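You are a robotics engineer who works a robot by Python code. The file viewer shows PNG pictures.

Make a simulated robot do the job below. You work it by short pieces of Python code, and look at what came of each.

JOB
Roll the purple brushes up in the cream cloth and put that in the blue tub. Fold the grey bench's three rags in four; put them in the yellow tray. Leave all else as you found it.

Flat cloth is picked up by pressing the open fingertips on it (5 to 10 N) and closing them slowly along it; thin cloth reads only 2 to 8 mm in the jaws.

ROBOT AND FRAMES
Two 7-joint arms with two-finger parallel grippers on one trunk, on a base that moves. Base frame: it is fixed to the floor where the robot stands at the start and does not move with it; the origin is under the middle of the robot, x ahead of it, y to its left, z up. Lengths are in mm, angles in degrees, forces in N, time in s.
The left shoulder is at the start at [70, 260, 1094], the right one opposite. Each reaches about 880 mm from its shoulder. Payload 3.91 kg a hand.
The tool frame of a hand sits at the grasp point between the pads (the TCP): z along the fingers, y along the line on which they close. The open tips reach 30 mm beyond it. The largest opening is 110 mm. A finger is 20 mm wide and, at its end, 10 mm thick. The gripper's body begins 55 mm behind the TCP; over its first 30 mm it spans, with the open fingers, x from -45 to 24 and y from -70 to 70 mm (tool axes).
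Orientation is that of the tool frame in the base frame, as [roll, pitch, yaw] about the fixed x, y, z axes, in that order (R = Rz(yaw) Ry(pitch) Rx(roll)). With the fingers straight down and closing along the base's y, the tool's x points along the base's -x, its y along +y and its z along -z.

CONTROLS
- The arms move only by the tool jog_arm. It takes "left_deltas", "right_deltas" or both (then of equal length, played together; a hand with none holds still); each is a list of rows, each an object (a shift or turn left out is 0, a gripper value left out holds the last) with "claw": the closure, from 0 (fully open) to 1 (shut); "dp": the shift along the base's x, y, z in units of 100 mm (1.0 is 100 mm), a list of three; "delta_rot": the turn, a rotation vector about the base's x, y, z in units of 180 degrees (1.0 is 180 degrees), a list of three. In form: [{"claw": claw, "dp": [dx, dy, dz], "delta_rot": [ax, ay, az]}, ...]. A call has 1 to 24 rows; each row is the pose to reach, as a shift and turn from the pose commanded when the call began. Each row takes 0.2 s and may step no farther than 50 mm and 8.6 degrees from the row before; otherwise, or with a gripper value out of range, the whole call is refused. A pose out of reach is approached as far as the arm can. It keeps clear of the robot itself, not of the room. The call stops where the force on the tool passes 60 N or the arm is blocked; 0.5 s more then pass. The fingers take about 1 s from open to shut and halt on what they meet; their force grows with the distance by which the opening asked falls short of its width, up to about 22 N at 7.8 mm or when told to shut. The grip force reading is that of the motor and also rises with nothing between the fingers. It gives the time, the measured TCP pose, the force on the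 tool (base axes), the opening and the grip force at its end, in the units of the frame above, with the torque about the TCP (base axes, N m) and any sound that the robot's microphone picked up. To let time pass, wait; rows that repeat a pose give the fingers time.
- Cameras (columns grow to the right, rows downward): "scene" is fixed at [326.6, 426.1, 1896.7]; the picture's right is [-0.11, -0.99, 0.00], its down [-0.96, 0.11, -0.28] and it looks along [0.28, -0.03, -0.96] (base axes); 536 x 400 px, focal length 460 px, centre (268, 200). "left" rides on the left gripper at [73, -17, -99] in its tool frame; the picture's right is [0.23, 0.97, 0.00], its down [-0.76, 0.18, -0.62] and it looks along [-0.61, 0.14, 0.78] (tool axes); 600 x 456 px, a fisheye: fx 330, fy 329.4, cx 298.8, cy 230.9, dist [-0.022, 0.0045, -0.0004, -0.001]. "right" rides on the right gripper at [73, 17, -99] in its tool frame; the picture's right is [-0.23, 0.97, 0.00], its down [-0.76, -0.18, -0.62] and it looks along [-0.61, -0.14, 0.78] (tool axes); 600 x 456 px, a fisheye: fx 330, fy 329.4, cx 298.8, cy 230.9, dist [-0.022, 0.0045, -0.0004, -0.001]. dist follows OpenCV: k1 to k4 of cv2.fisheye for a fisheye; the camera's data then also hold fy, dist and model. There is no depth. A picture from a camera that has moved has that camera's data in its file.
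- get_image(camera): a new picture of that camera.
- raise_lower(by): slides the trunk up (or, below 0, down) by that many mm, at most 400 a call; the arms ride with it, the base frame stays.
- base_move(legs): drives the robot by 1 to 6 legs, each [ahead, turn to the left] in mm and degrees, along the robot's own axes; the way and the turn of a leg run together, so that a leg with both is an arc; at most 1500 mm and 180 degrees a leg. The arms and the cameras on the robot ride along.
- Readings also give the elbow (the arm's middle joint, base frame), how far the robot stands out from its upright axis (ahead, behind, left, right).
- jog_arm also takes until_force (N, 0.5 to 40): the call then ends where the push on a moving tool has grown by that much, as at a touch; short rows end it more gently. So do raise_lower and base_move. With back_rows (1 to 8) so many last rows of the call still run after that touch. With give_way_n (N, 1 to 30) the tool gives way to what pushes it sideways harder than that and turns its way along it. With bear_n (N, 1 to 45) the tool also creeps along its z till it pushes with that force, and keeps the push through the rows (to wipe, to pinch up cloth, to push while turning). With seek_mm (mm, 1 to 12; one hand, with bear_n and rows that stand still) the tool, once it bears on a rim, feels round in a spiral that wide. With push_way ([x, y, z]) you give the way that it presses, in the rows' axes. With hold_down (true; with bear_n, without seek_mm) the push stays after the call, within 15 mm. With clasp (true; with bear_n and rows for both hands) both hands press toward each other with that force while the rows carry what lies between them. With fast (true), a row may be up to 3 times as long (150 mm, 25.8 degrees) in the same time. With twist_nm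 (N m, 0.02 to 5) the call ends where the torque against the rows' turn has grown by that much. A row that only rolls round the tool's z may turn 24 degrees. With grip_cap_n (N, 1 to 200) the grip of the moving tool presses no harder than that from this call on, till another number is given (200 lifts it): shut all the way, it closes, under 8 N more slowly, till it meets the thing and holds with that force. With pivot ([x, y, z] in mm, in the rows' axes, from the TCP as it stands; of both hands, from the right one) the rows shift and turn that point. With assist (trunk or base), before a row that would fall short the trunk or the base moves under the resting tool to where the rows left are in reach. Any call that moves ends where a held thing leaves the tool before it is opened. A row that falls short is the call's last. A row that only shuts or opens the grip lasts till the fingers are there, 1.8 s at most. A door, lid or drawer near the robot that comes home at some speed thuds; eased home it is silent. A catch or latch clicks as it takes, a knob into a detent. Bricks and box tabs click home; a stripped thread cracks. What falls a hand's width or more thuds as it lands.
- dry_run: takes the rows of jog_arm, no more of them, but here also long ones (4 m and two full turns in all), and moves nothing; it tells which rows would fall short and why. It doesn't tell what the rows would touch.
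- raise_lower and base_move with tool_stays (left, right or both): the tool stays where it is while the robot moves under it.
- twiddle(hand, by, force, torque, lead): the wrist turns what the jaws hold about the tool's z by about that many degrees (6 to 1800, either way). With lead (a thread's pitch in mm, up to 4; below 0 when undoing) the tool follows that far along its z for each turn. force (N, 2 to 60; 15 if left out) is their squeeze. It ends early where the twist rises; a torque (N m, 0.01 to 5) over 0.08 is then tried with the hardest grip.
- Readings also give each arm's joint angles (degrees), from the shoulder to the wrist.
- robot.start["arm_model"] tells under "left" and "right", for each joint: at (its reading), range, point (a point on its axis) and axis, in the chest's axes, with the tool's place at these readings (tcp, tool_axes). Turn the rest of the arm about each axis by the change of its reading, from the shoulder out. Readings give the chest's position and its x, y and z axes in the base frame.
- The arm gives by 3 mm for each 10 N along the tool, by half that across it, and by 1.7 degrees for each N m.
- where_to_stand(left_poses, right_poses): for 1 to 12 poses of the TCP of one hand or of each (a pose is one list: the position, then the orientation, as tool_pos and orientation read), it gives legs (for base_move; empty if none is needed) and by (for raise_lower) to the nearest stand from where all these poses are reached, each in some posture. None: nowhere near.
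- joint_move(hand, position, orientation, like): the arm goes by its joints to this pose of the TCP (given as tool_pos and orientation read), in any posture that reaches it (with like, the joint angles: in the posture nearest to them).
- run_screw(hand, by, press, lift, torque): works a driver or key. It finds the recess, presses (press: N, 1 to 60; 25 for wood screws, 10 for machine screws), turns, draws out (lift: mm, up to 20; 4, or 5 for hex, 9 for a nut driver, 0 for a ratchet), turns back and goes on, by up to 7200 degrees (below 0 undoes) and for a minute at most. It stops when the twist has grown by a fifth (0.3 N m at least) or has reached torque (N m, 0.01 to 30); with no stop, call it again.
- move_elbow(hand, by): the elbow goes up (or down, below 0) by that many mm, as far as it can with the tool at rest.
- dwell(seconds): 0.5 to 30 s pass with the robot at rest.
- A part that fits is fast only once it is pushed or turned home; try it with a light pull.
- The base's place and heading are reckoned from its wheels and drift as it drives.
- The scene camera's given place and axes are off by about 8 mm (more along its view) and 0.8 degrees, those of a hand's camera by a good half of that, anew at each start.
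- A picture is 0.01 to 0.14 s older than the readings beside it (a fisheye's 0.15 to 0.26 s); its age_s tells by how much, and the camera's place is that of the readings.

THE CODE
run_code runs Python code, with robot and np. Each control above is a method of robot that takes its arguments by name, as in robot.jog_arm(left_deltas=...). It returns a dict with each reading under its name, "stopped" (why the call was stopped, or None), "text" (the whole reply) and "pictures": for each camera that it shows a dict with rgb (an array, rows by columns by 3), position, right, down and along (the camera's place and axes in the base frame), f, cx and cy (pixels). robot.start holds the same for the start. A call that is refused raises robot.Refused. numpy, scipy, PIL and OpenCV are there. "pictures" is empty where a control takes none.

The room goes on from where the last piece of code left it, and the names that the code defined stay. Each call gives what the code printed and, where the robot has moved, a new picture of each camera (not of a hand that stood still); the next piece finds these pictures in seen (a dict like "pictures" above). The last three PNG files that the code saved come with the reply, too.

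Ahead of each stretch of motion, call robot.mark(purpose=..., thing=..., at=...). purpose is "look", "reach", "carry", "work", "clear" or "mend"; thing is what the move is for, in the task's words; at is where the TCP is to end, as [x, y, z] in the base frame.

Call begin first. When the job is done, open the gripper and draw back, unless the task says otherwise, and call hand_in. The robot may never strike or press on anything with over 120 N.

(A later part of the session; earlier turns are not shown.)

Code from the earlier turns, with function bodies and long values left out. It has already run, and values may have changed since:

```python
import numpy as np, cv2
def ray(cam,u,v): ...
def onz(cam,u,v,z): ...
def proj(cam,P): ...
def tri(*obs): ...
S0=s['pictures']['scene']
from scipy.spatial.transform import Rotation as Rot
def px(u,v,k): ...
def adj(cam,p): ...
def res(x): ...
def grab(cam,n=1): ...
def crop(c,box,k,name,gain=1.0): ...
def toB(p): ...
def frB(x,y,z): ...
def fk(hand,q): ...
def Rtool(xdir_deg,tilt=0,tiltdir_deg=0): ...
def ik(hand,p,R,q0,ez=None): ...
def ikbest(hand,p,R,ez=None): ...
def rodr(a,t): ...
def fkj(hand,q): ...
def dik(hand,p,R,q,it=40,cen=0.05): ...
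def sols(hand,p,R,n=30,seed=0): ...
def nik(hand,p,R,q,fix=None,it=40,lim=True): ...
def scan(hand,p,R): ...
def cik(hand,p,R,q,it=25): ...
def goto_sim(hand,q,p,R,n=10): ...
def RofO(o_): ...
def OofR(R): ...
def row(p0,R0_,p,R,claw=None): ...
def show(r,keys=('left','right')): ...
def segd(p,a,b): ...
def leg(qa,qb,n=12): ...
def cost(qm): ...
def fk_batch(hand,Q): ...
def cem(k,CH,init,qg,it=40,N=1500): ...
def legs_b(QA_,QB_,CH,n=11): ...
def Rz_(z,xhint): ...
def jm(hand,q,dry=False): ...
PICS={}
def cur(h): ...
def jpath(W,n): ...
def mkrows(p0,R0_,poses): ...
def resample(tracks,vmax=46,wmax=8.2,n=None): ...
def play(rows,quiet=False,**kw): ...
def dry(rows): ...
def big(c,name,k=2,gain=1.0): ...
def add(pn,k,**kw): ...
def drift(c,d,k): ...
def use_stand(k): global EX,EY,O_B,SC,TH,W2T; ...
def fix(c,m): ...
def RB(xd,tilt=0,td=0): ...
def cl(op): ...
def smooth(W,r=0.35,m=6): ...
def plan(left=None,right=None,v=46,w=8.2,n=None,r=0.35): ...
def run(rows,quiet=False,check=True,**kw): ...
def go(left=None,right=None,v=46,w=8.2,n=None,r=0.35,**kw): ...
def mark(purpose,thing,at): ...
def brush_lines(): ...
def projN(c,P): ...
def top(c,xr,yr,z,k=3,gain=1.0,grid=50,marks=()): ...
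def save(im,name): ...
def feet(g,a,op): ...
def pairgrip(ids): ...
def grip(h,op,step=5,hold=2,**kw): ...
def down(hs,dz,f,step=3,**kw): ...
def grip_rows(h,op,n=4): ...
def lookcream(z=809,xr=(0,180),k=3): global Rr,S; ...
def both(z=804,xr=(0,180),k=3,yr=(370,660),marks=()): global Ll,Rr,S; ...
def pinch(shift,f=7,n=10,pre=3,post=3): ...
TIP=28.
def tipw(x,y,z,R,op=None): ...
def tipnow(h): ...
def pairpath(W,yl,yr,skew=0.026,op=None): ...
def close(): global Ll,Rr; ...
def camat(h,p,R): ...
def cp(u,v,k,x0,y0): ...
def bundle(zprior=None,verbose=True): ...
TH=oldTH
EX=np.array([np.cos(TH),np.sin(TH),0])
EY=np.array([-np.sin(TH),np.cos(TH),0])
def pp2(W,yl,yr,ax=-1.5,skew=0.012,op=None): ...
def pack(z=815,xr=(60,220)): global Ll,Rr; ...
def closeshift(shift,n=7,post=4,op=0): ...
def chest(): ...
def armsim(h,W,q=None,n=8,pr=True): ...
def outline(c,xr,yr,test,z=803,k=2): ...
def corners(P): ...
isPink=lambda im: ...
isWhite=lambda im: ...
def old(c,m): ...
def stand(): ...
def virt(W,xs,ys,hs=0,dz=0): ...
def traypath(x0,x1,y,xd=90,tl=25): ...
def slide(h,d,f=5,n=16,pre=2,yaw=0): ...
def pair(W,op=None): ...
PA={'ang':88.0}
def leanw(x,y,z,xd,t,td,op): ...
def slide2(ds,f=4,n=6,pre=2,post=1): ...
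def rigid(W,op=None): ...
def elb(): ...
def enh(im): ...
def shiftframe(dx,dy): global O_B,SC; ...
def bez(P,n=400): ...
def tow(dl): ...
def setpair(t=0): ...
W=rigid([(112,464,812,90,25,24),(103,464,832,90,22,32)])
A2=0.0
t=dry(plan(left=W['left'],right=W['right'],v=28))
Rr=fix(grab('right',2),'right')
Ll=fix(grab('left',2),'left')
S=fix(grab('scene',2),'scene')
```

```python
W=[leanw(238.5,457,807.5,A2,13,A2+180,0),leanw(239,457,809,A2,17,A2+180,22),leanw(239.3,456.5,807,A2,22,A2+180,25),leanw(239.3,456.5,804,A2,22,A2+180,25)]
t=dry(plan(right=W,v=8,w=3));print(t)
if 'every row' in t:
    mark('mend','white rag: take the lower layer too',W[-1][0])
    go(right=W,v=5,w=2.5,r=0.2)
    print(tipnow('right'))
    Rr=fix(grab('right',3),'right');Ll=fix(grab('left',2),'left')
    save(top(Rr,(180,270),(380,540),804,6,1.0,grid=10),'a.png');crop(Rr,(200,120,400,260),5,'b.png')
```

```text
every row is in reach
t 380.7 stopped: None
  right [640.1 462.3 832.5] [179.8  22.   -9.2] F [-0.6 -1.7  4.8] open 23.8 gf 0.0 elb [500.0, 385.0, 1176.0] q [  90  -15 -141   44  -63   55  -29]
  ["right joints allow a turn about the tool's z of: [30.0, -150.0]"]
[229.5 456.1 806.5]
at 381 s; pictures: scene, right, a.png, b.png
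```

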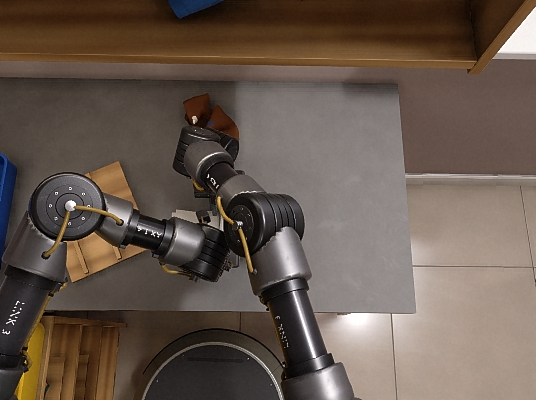

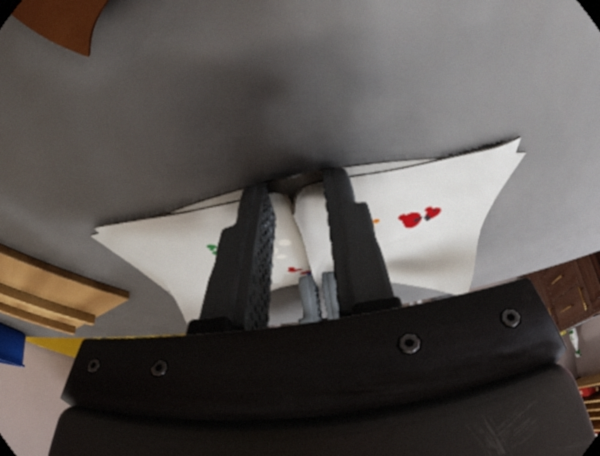

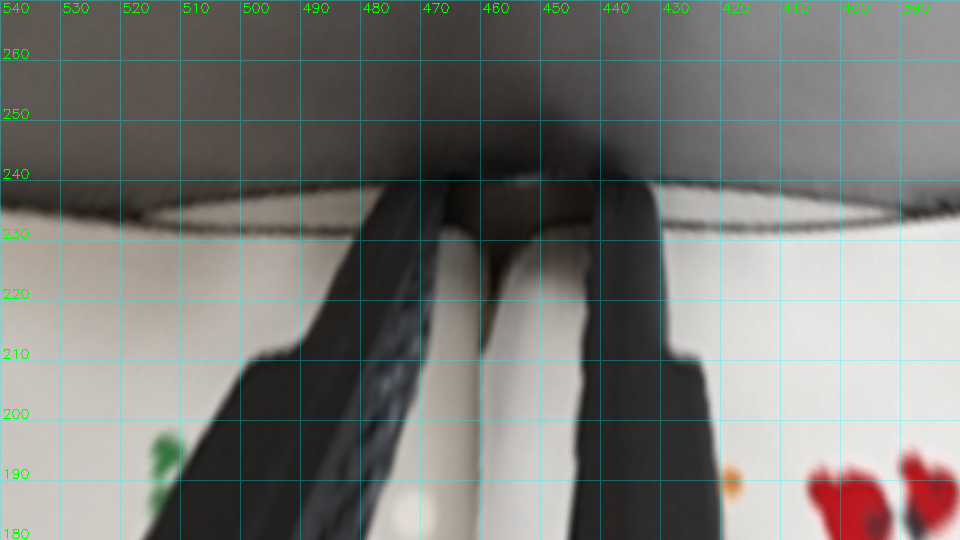

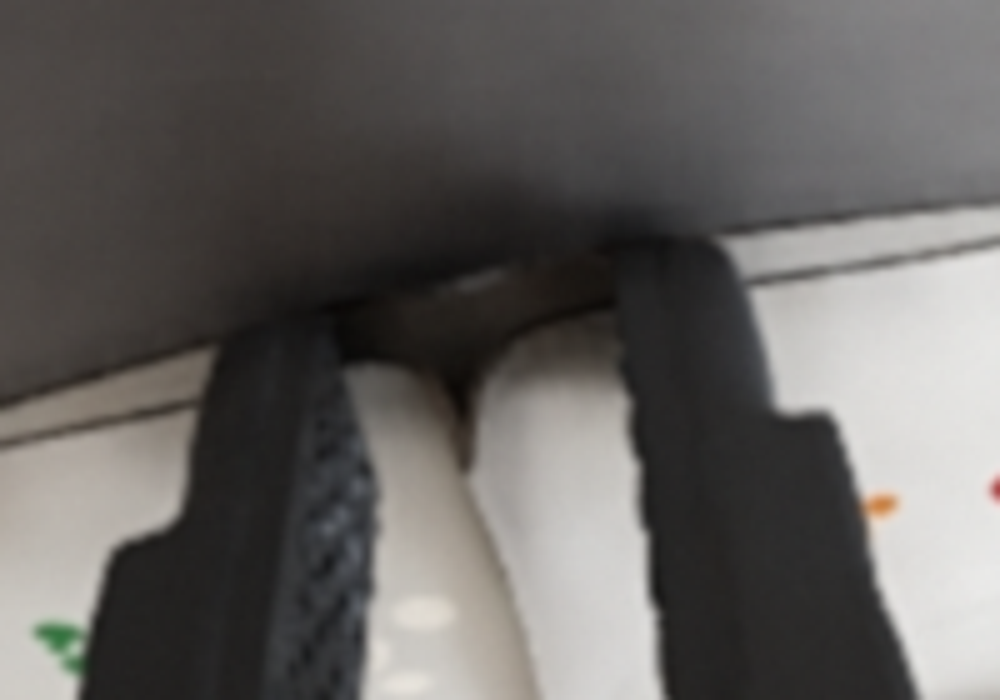

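```python
r=pinch({'right':[0,0,0]},f=6,n=6,pre=2,post=3)
print(tipnow('left'),tipnow('right'))
Rr=fix(grab('right',3),'right');Ll=fix(grab('left',2),'left')
save(np.vstack([top(c,(80,270),(310,610),804,3,1.0,grid=50) for c in(Rr,Ll)]),'a.png');crop(Rr,(200,120,400,260),5,'b.png',1.3)
```

```text
t 384.1 stopped: None
  right [639.9 463.1 833.2] [179.7  22.2  -9.3] F [-1.7  1.3  5.7] open 3.1 gf 22.2 elb [499.0, 387.0, 1176.0] q [  90  -16 -141   43  -63   55  -29]
  ["right joints allow a turn about the tool's z of: [30.0, -150.0]"]
[129.3 461.8 805.6] [229.1 456.8 807.3]
at 384 s; pictures: scene, right, a.png, b.png
```

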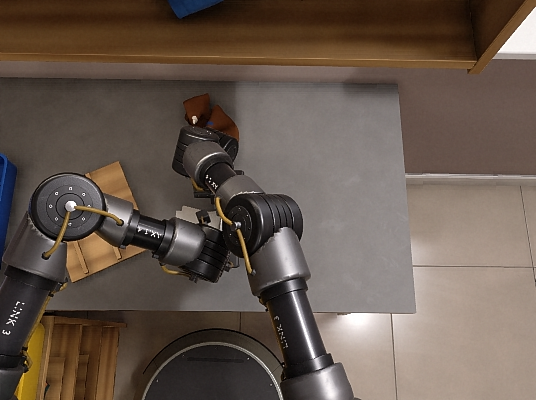

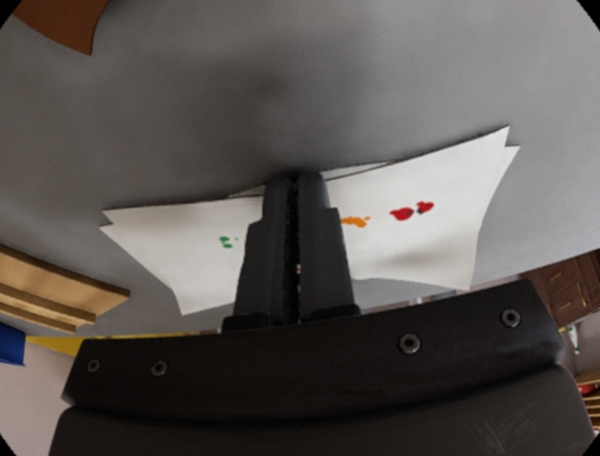

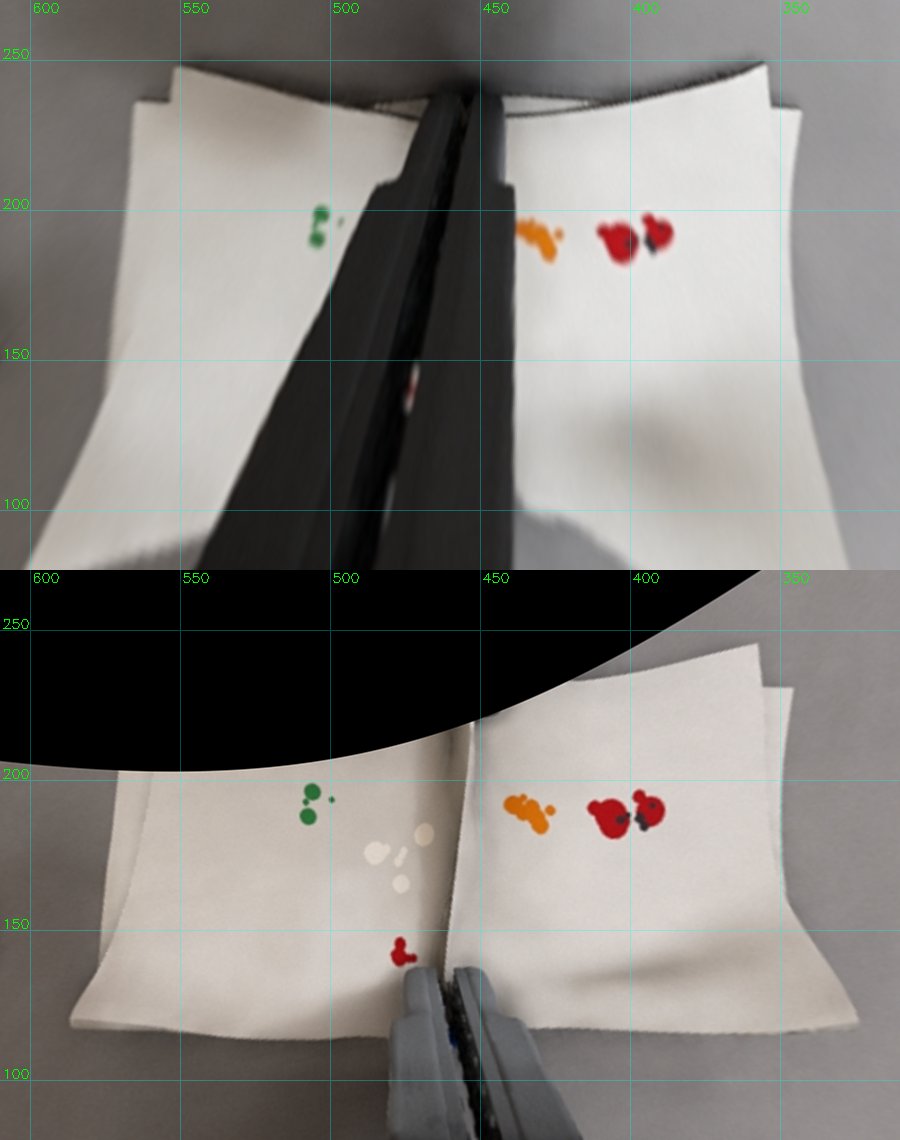

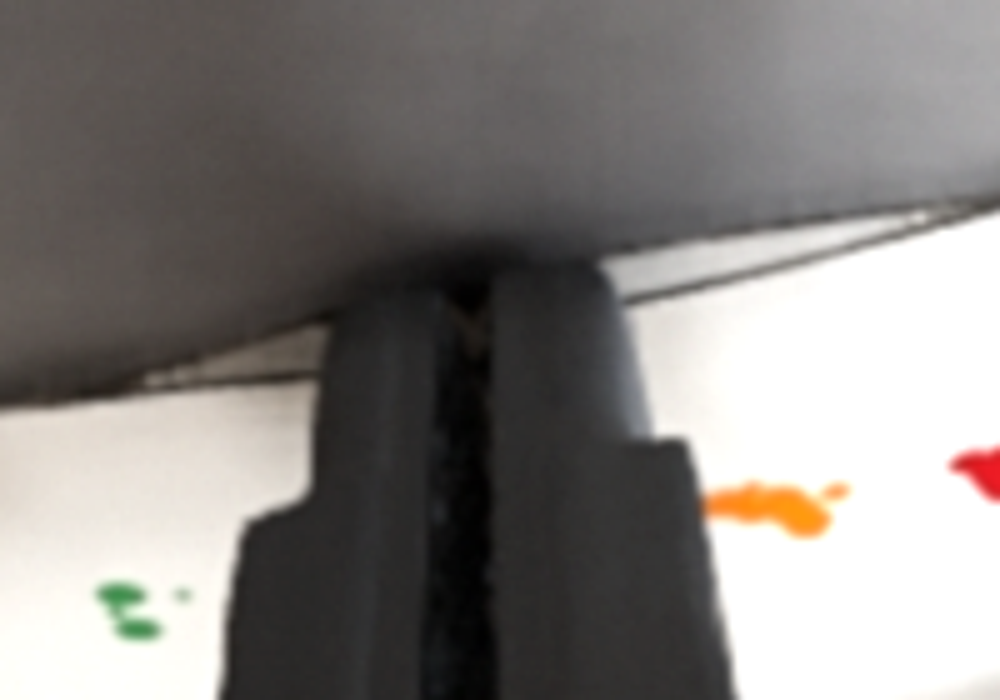

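```python
r=robot.jog_arm(left_deltas=[{'claw':1.0}]);show(r)
print(r['text'])
```

```text
t 384.3 stopped: None
  left [525.7 486.2 832.9] [179.9 -12.4  -8.7] F [0.8 0.3 6.8] open 4.3 gf 4.3 elb [557.0, 674.0, 1214.0] q [  95  -12 -120   99  -64  -11   22]
  right [639.8 463.1 833.2] [179.7  22.2  -9.3] F [-1.3  1.2  6.1] open 3.1 gf 22.0 elb [499.0, 387.0, 1176.0] q [  90  -16 -142   43  -63   56  -29]
  ["left joints allow a turn about the tool's z of: [200.0, -150.0]"]
time: 384.3
left_tool_pos: [525.7, 486.2, 832.9]
left_orientation: [179.9, -12.4, -8.7]
left_wrist_force: [0.8, 0.3, 6.8]
left_mean force: [0.75, 0.0, 6.86]
left_wrist_torque: [-0.07, -0.04, -0.02]
left_opening: 4.3
left_finger_force: 4.3
left_joint angles: [95.0, -12.2, -119.5, 99.2, -63.7, -11.3, 22.3]
left_elbow: [557.0, 674.0, 1214.0]
right_tool_pos: [639.8, 463.1, 833.2]
right_orientation: [179.7, 22.2, -9.3]
right_wrist_force: [-1.3, 1.2, 6.1]
right_mean force: [-1.35, 1.2, 6.28]
right_wrist_torque: [0.13, 0.21, -0.04]
right_opening: 3.1
right_finger_force: 22.0
right_joint angles: [90.4, -15.6, -141.5, 43.2, -62.7, 55.5, -28.9]
right_elbow: [499.0, 387.0, 1176.0]
left joints allow a turn about the tool's z of: [200.0, -150.0]
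trunk travel left (down, up): [-709.0, 231.0]
robot x, y, heading: [105.2, 601.5, -10.5]
stands out: [690.0, 280.0, 330.0, 330.0]
chest position: [101.5, 602.9, 1197.6]
chest axes: [[0.9833, -0.1818, 0.0011], [0.1818, 0.9833, -0.0002], [-0.001, 0.0004, 1.0]]
at 384 s; pictures: scene
```

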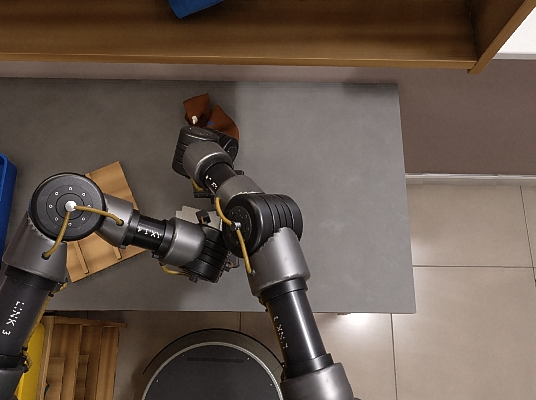

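```python
r=robot.jog_arm(left_deltas=[{'claw':float(cl(7))},{'claw':1.0},{'claw':1.0}]);show(r)
Ll=fix(grab('left',2),'left');crop(Ll,(200,100,400,260),5,'b.png',1.2)
```

```text
t 385.8 stopped: None
  left [525.7 486.6 833.1] [179.9 -12.5  -8.8] F [0.7 0.3 1.9] open 2.4 gf 18.6 elb [557.0, 675.0, 1215.0] q [  95  -12 -119   99  -64  -11   22]
  right [639.9 463.1 833.2] [179.7  22.3  -9.3] F [-1.7  1.2  6.7] open 3.1 gf 21.9 elb [499.0, 387.0, 1176.0] q [  90  -16 -142   43  -63   56  -29]
  ["left joints allow a turn about the tool's z of: [200.0, -150.0]"]
at 386 s; pictures: scene, b.png
```

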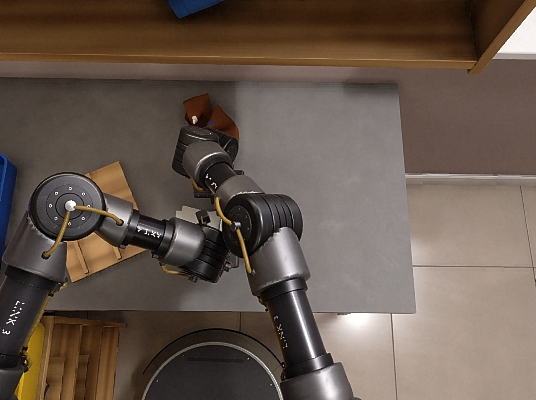

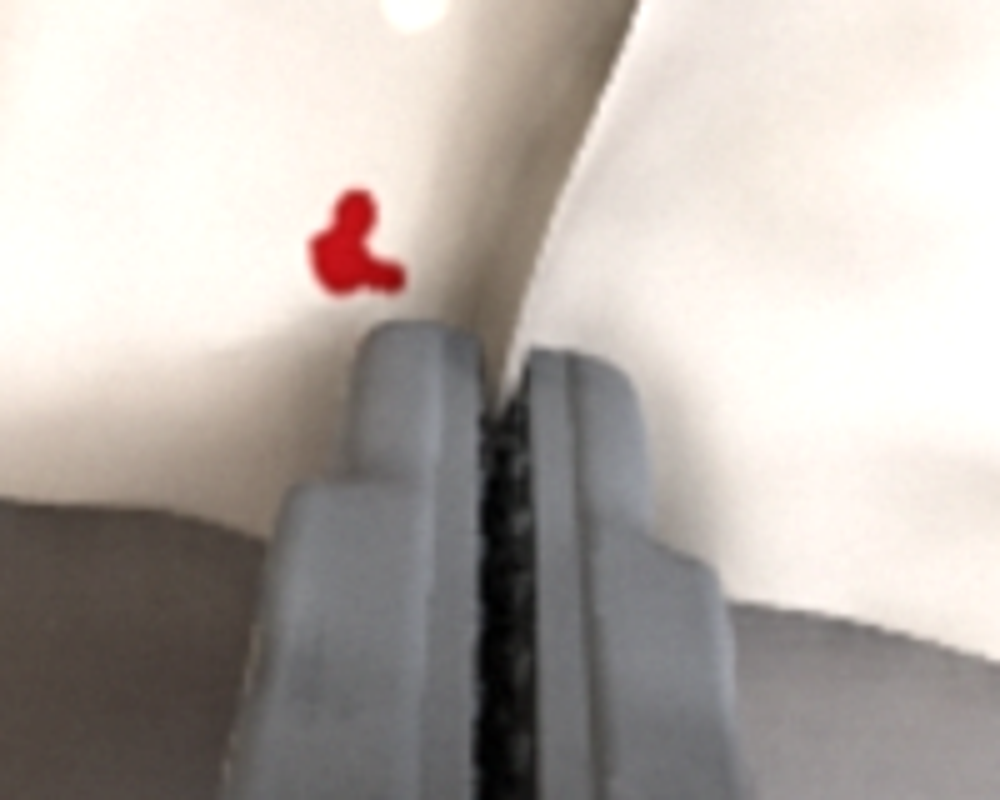

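```python
c,psi=setpair();print(c,psi)
W=rigid([(c[0]-3,c[1],825,psi,0),(165,466,868,psi-4,0)])
mark('work','white rag: second fold',tipw(165,530,962,RB(-90))[0])
go(**W,v=14,w=4)
Rr=fix(grab('right',3),'right');Ll=fix(grab('left',2),'left')
crop(Rr,(120,80,480,330),3,'a.png',1.1)
```

```text
[179.2 459.5 806.5] 176.94156122532738
t 387.6 stopped: None
  left [514.7 498.8 891.7] [179.8 -12.2 -13.2] F [ 0.   0.3 -0.6] open 2.2 gf 17.9 elb [560.0, 693.0, 1262.0] q [ 102   -9 -114  109  -67   -8   24]
  right [626.2 466.4 891.2] [179.6  21.8 -13.2] F [ 0.1 -0.3 -0.6] open 3.1 gf 22.5 elb [502.0, 346.0, 1228.0] q [  98   -9 -128   58  -69   47  -22]
  ["left joints allow a turn about the tool's z of: [200.0, -150.0]", "right joints allow a turn about the tool's z of: [200.0, -170.0]"]
at 388 s; pictures: scene, right, left, a.png
```

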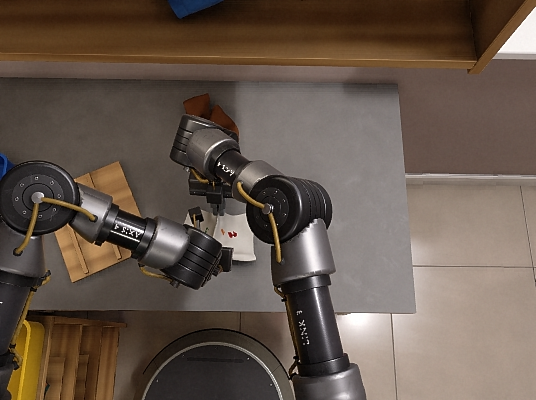

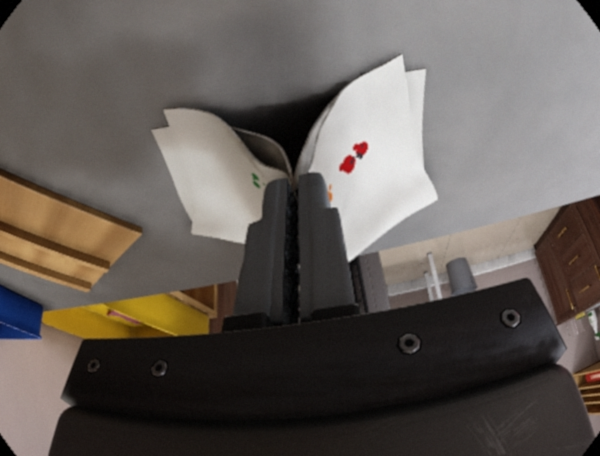

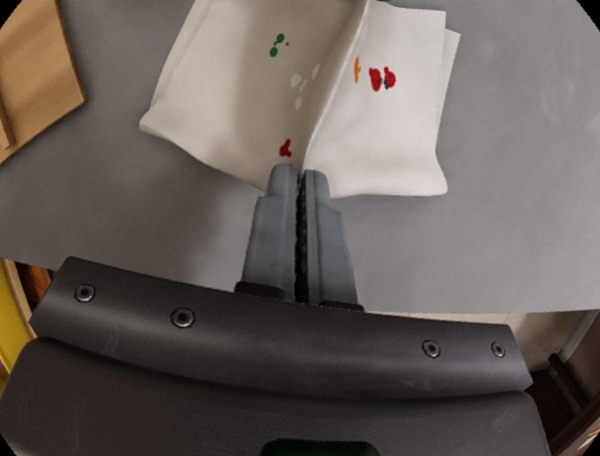

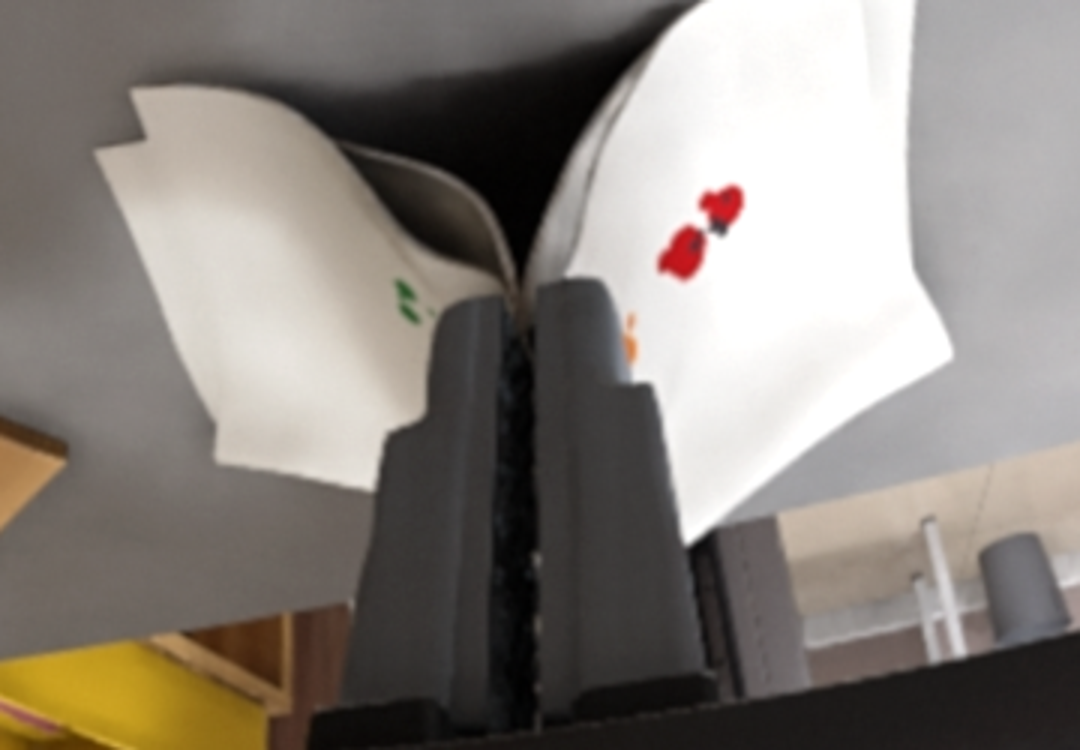

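```python
W=rigid([(165,480,940,163,0),(165,535,964,125,0),(168,590,962,89,0)])
armsim('left',W['left']);armsim('right',W['right'])
go(**W,v=22,w=6)
elb()
Rr=fix(grab('right',2),'right');Ll=fix(grab('left',2),'left');S=fix(grab('scene',2),'scene')
crop(Rr,(170,40,430,260),4,'a.png',1.0)
```

```text
[111. 496. 967.] err 0.0 q [ 111.   -2. -108.  117.  -67.   -2.   16.] elb [ 118.  714. 1323.] wr [  71.  506. 1152.]
[133. 581. 991.] err 0.0 q [ 113.   18. -110.  124.  -61.    1.  -35.] elb [ 111.  846. 1332.] wr [ 107.  613. 1176.]
[169. 646. 989.] err 0.0 q [ 113.   29. -114.  116.  -57.   12.  -88.] elb [  91.  918. 1319.] wr [ 167.  687. 1174.]
[223. 463. 967.] err 0.0 q [ 105.   -4. -122.   64.  -71.   49.  -10.] elb [ 119.  293. 1280.] wr [ 293.  446. 1142.]
[200. 486. 991.] err 0.0 q [ 101.    9. -100.   84.  -69.   29.   40.] elb [ 123.  206. 1262.] wr [ 245.  429. 1166.]
[168. 529. 989.] err 0.0 q [ 95.  11. -90. 101. -68.   7.  89.] elb [ 126.  197. 1233.] wr [ 171.  457. 1164.]
t 391.5 stopped: None
  left [599.3 660.8 988.3] [179.8 -12.8 -96.4] F [-0.7 -1.  -0.2] open 2.2 gf 17.6 elb [565.0, 943.0, 1320.0] q [ 113   29 -115  116  -56   12  -88]
  right [579.9 545.9 988.8] [179.9  22.7 -97.3] F [-0.1  0.6 -0.9] open 3.1 gf 21.9 elb [485.0, 222.0, 1233.0] q [ 96  11 -90 101 -67   6  89]
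  ["left joints allow a turn about the tool's z of: [80.0, -260.0]", "right joints allow a turn about the tool's z of: [80.0, -280.0]"]
left elbow [  90.  919. 1320.] radius 573
right elbow [ 125.  194. 1233.] radius 537
at 392 s; pictures: scene, right, left, a.png
```

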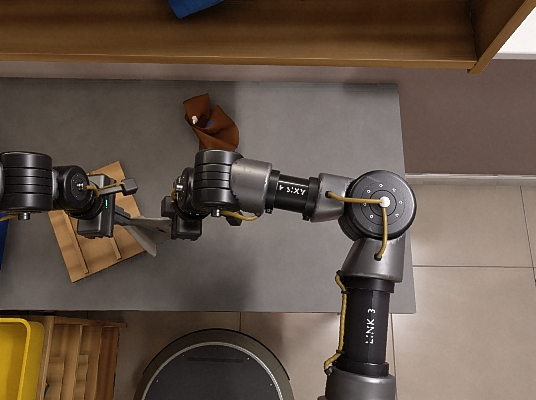

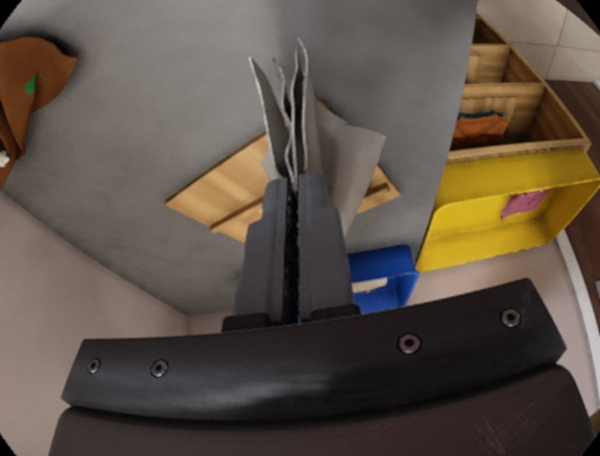

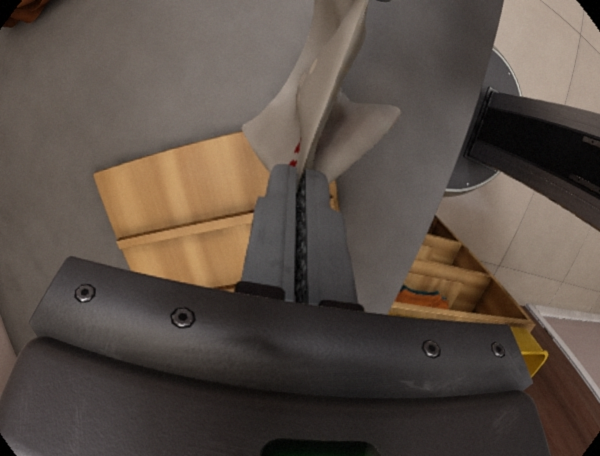

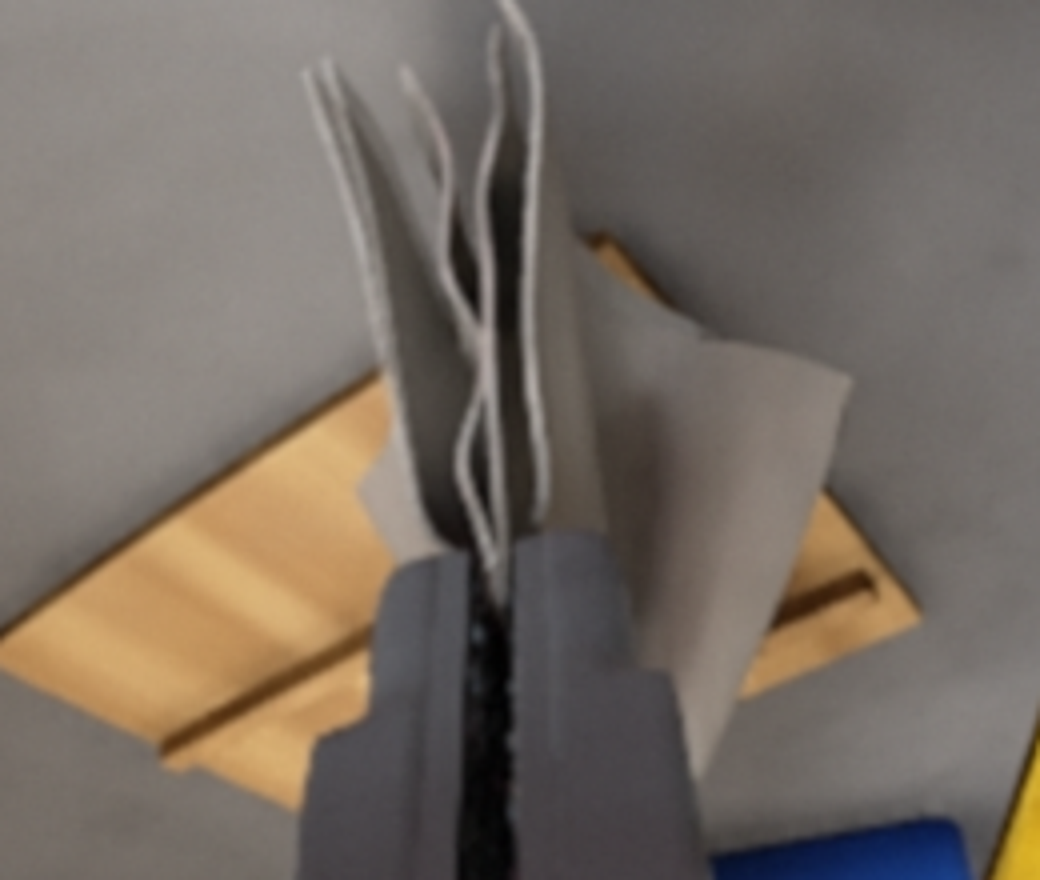

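```python
Rr=fix(grab('right',4),'right');Ll=fix(grab('left',4),'left')
crop(Ll,(220,0,420,200),5,'a.png',1.3);crop(Rr,(230,20,400,250),5,'b.png',1.2)
for nm,a,b in(('near flap',(400.5,109),(385.5,137)),('far flap',(243,127),(261,162))):
    p,e=tri((Ll,*a),(Rr,*b));print(nm,toB(p),e)
print(tipnow('left'),tipnow('right'))
S=fix(grab('scene',4),'scene');crop(S,(90,180,210,280),8,'c.png',1.3)
```

```text
near flap [106.1 590.  888.5] [0.8, 0.8]
far flap [207.1 637.6 848.3] [0.1, 0.1]
[168.7 639.6 961. ] [167.  540.1 963. ]
at 393 s; pictures: a.png, b.png, c.png
```

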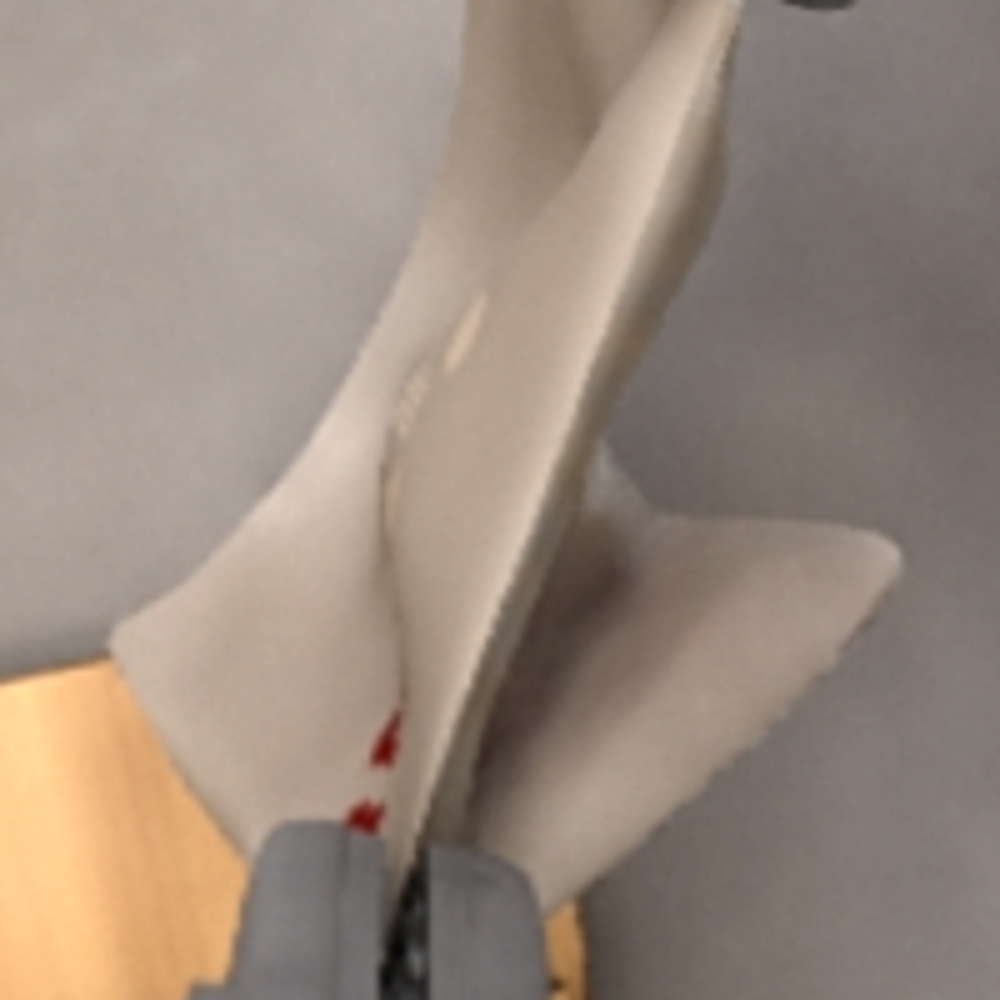

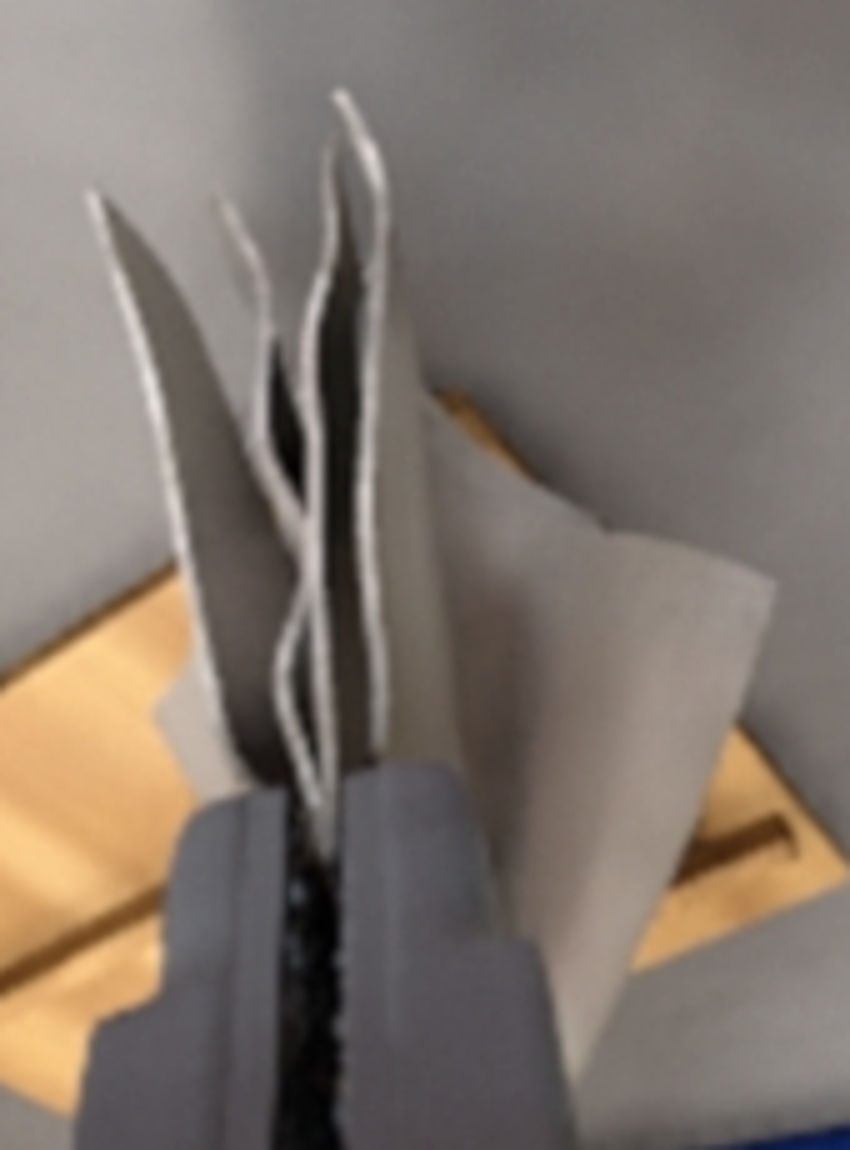

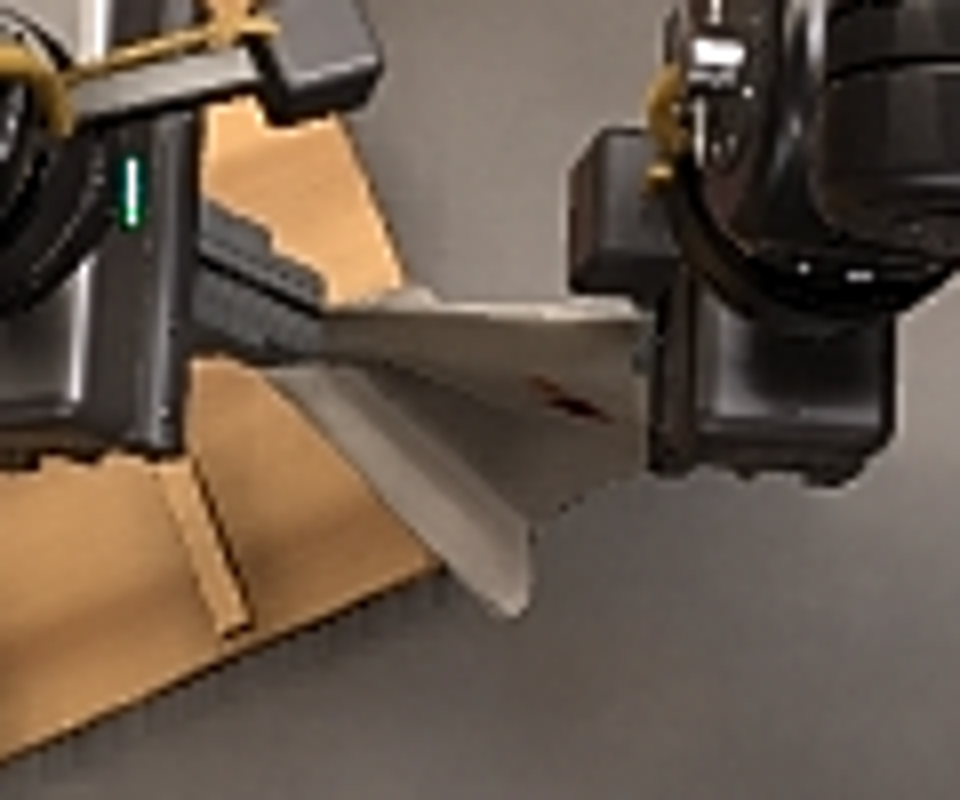

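```python
def turned(h,deg,dz=0,dy=0,axis=None):
    p,R=cur(h);tp=p+R[:,2]*TIP;M=Rot.from_rotvec((EX if axis is None else axis)*np.radians(deg)).as_matrix();R1=M@R
    return (tp+[0,0,dz]+EY*dy-R1[:,2]*TIP,R1,None)
wl=turned('left',14,0);wr=turned('right',0,20,2)
print(wl[1][:,2]@EY,cur('left')[1][:,2]@EY)
t=dry(plan(left=[wl],right=[wr],v=8,w=4));print(t)
if 'every row' in t:
    mark('mend','white rag: let the curled corner drop',wl[0])
    go(left=[wl],right=[wr],v=8,w=4)
    Rr=fix(grab('right',3),'right');Ll=fix(grab('left',3),'left');S=fix(grab('scene',3),'scene');crop(S,(90,180,210,280),8,'c.png',1.3)
```

```text
0.021014943124656824 -0.22147227293494334
every row is in reach
t 393.8 stopped: None
  left [598.3 652.7 990. ] [-179.5    1.3  -96.5] F [-0.9 -2.6  1.3] open 2.2 gf 17.5 elb [568.0, 868.0, 1345.0] q [ 116   17 -116  112  -65   15  -83]
  right [ 579.8  548.  1008.2] [179.9  22.7 -97.3] F [ 0.4  2.6 -2.2] open 3.1 gf 22.2 elb [485.0, 225.0, 1246.0] q [ 97  11 -89 101 -68   8  90]
  ["left joints allow a turn about the tool's z of: [90.0, -250.0]", "right joints allow a turn about the tool's z of: [80.0, -280.0]"]
at 395 s; pictures: scene, right, left, c.png
```

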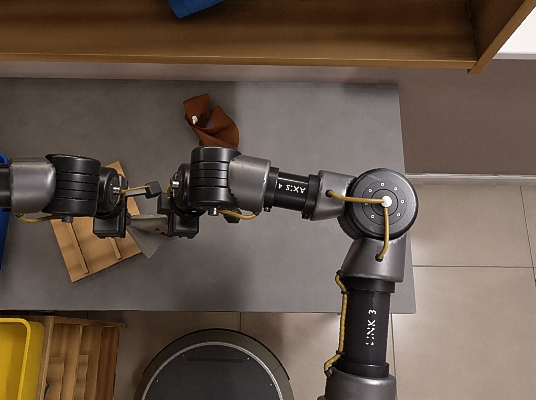

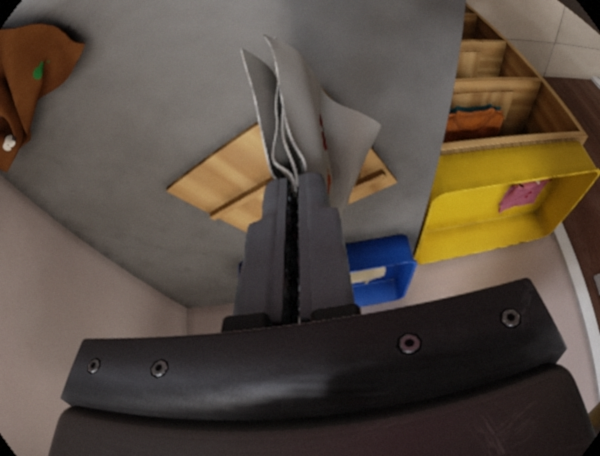

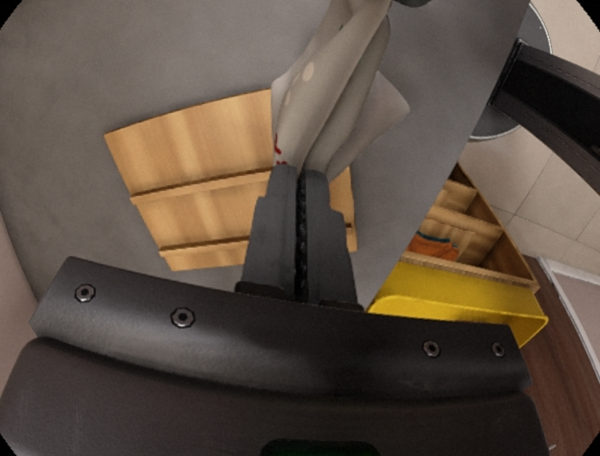

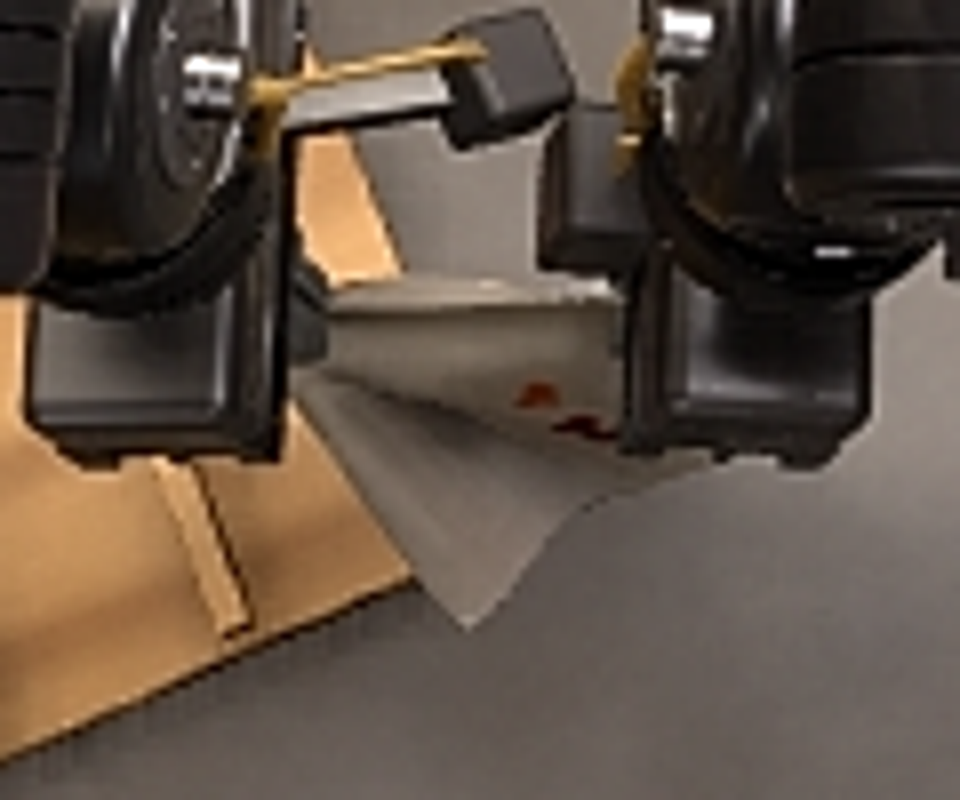

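```python
p,e=tri((Ll,410,111),(Rr,381,126));print(toB(p),e,tipnow('left'),tipnow('right'))
for nm,a in(('free near outer',(263,35)),('free far outer',(240,49))):
    o,d=ray(Rr,*a);print(nm,[toB(o+d*(z_-o[2])/d[2]).round() for z_ in(880,870,860)])
crop(Ll,(220,0,420,200),5,'a.png',1.3);crop(Rr,(230,20,400,250),5,'b.png',1.2)
```

```text
[101.6 606.4 883.1] [0.1, 0.1] [169.  638.3 962. ] [166.6 542.1 982.4]
free near outer [array([172., 513., 880.]), array([173., 517., 870.]), array([174., 522., 860.])]
free far outer [array([188., 518., 880.]), array([190., 524., 870.]), array([192., 529., 860.])]
at 395 s; pictures: a.png, b.png
```

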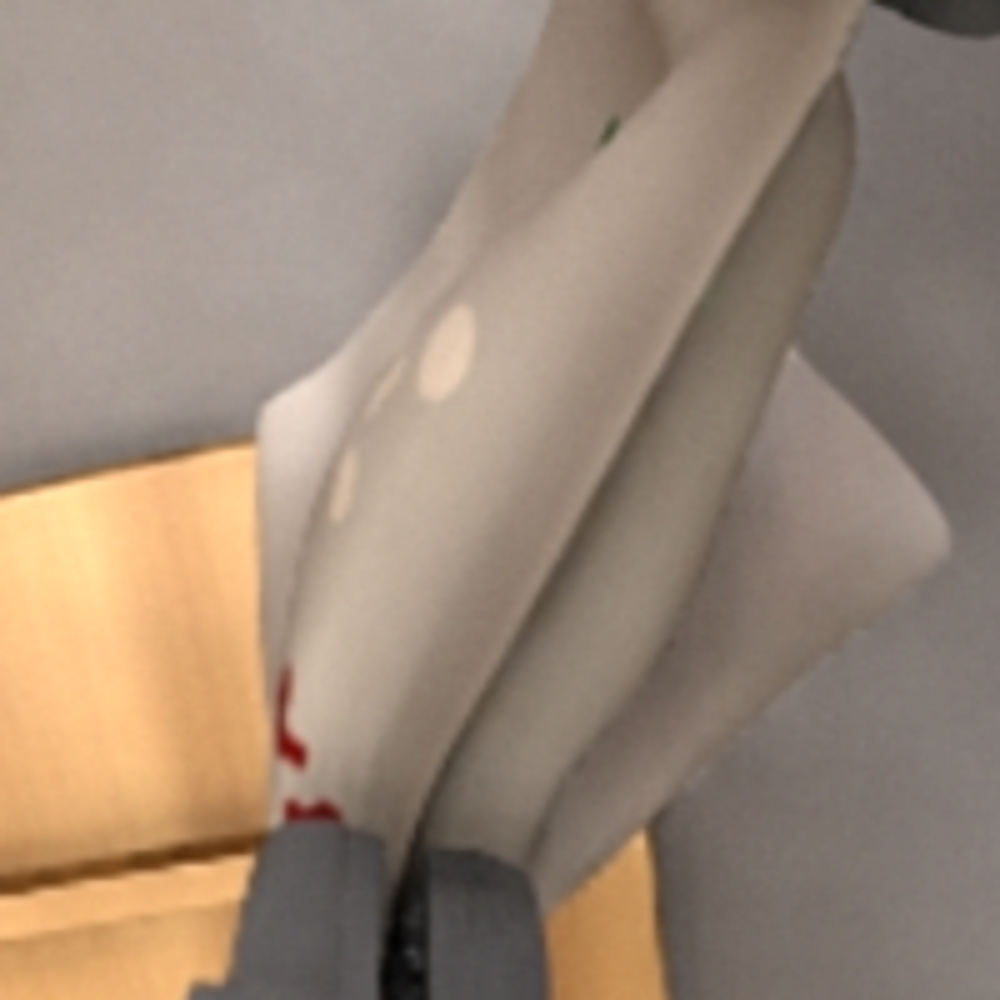

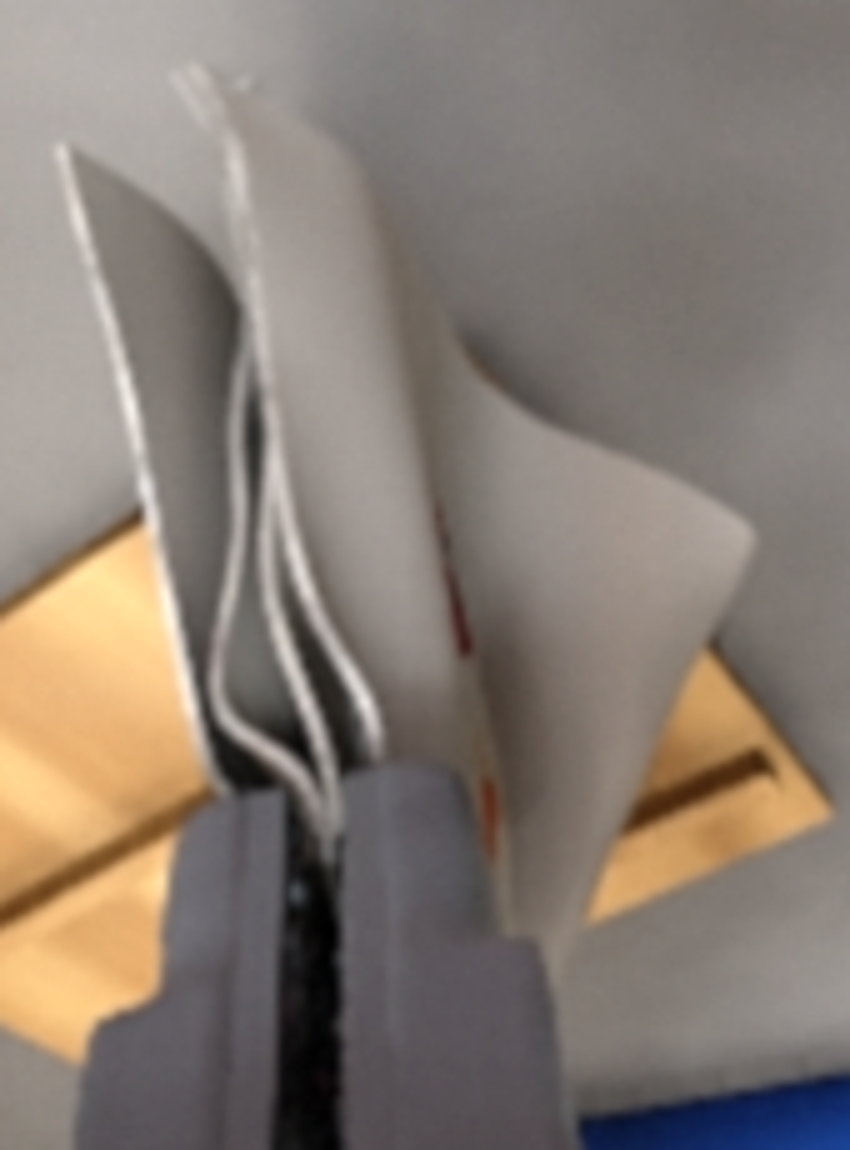

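```python
mark('carry','white rag to the yellow tray',tipw(-250,1090,712,RB(0))[0])
go(right=[turned('right',0,-2,4)],v=8,quiet=True)
r=robot.base_move(legs=[[0,90]]);show(r)
print(stand());elb();print(tipnow('left'),tipnow('right'))
Rr=fix(grab('right',4),'right');Ll=fix(grab('left',4),'left');S=fix(grab('scene',2),'scene')
save(np.hstack([top(c,(-480,20),(860,1230),780,1.5,1.2,grid=50) for c in(Ll,Rr)]),'a.png')
```

```text
t 399.7 stopped: None
  left [  58.6 1098.6  990. ] [-179.5    1.3   -7.2] F [0.2 0.5 0.3] open 2.2 gf 17.5 elb [-157.0, 1072.0, 1344.0] q [ 116   17 -116  113  -65   15  -83]
  right [ 160.9 1079.6 1007. ] [180.   22.8  -8.2] F [ 0.3 -1.1 -1.2] open 3.1 gf 22.1 elb [483.0, 980.0, 1245.0] q [ 97  10 -89 101 -68   8  90]
(np.float64(-313.55455092858404), np.float64(508.920579110166), np.float64(87.9444141296695))
left elbow [-643.  933. 1344.] radius 537
right elbow [   3.  943. 1245.] radius 537
[-434.9  993.4  962. ] [-341.1  990.3  981.2]
at 400 s; pictures: scene, right, left, a.png
```

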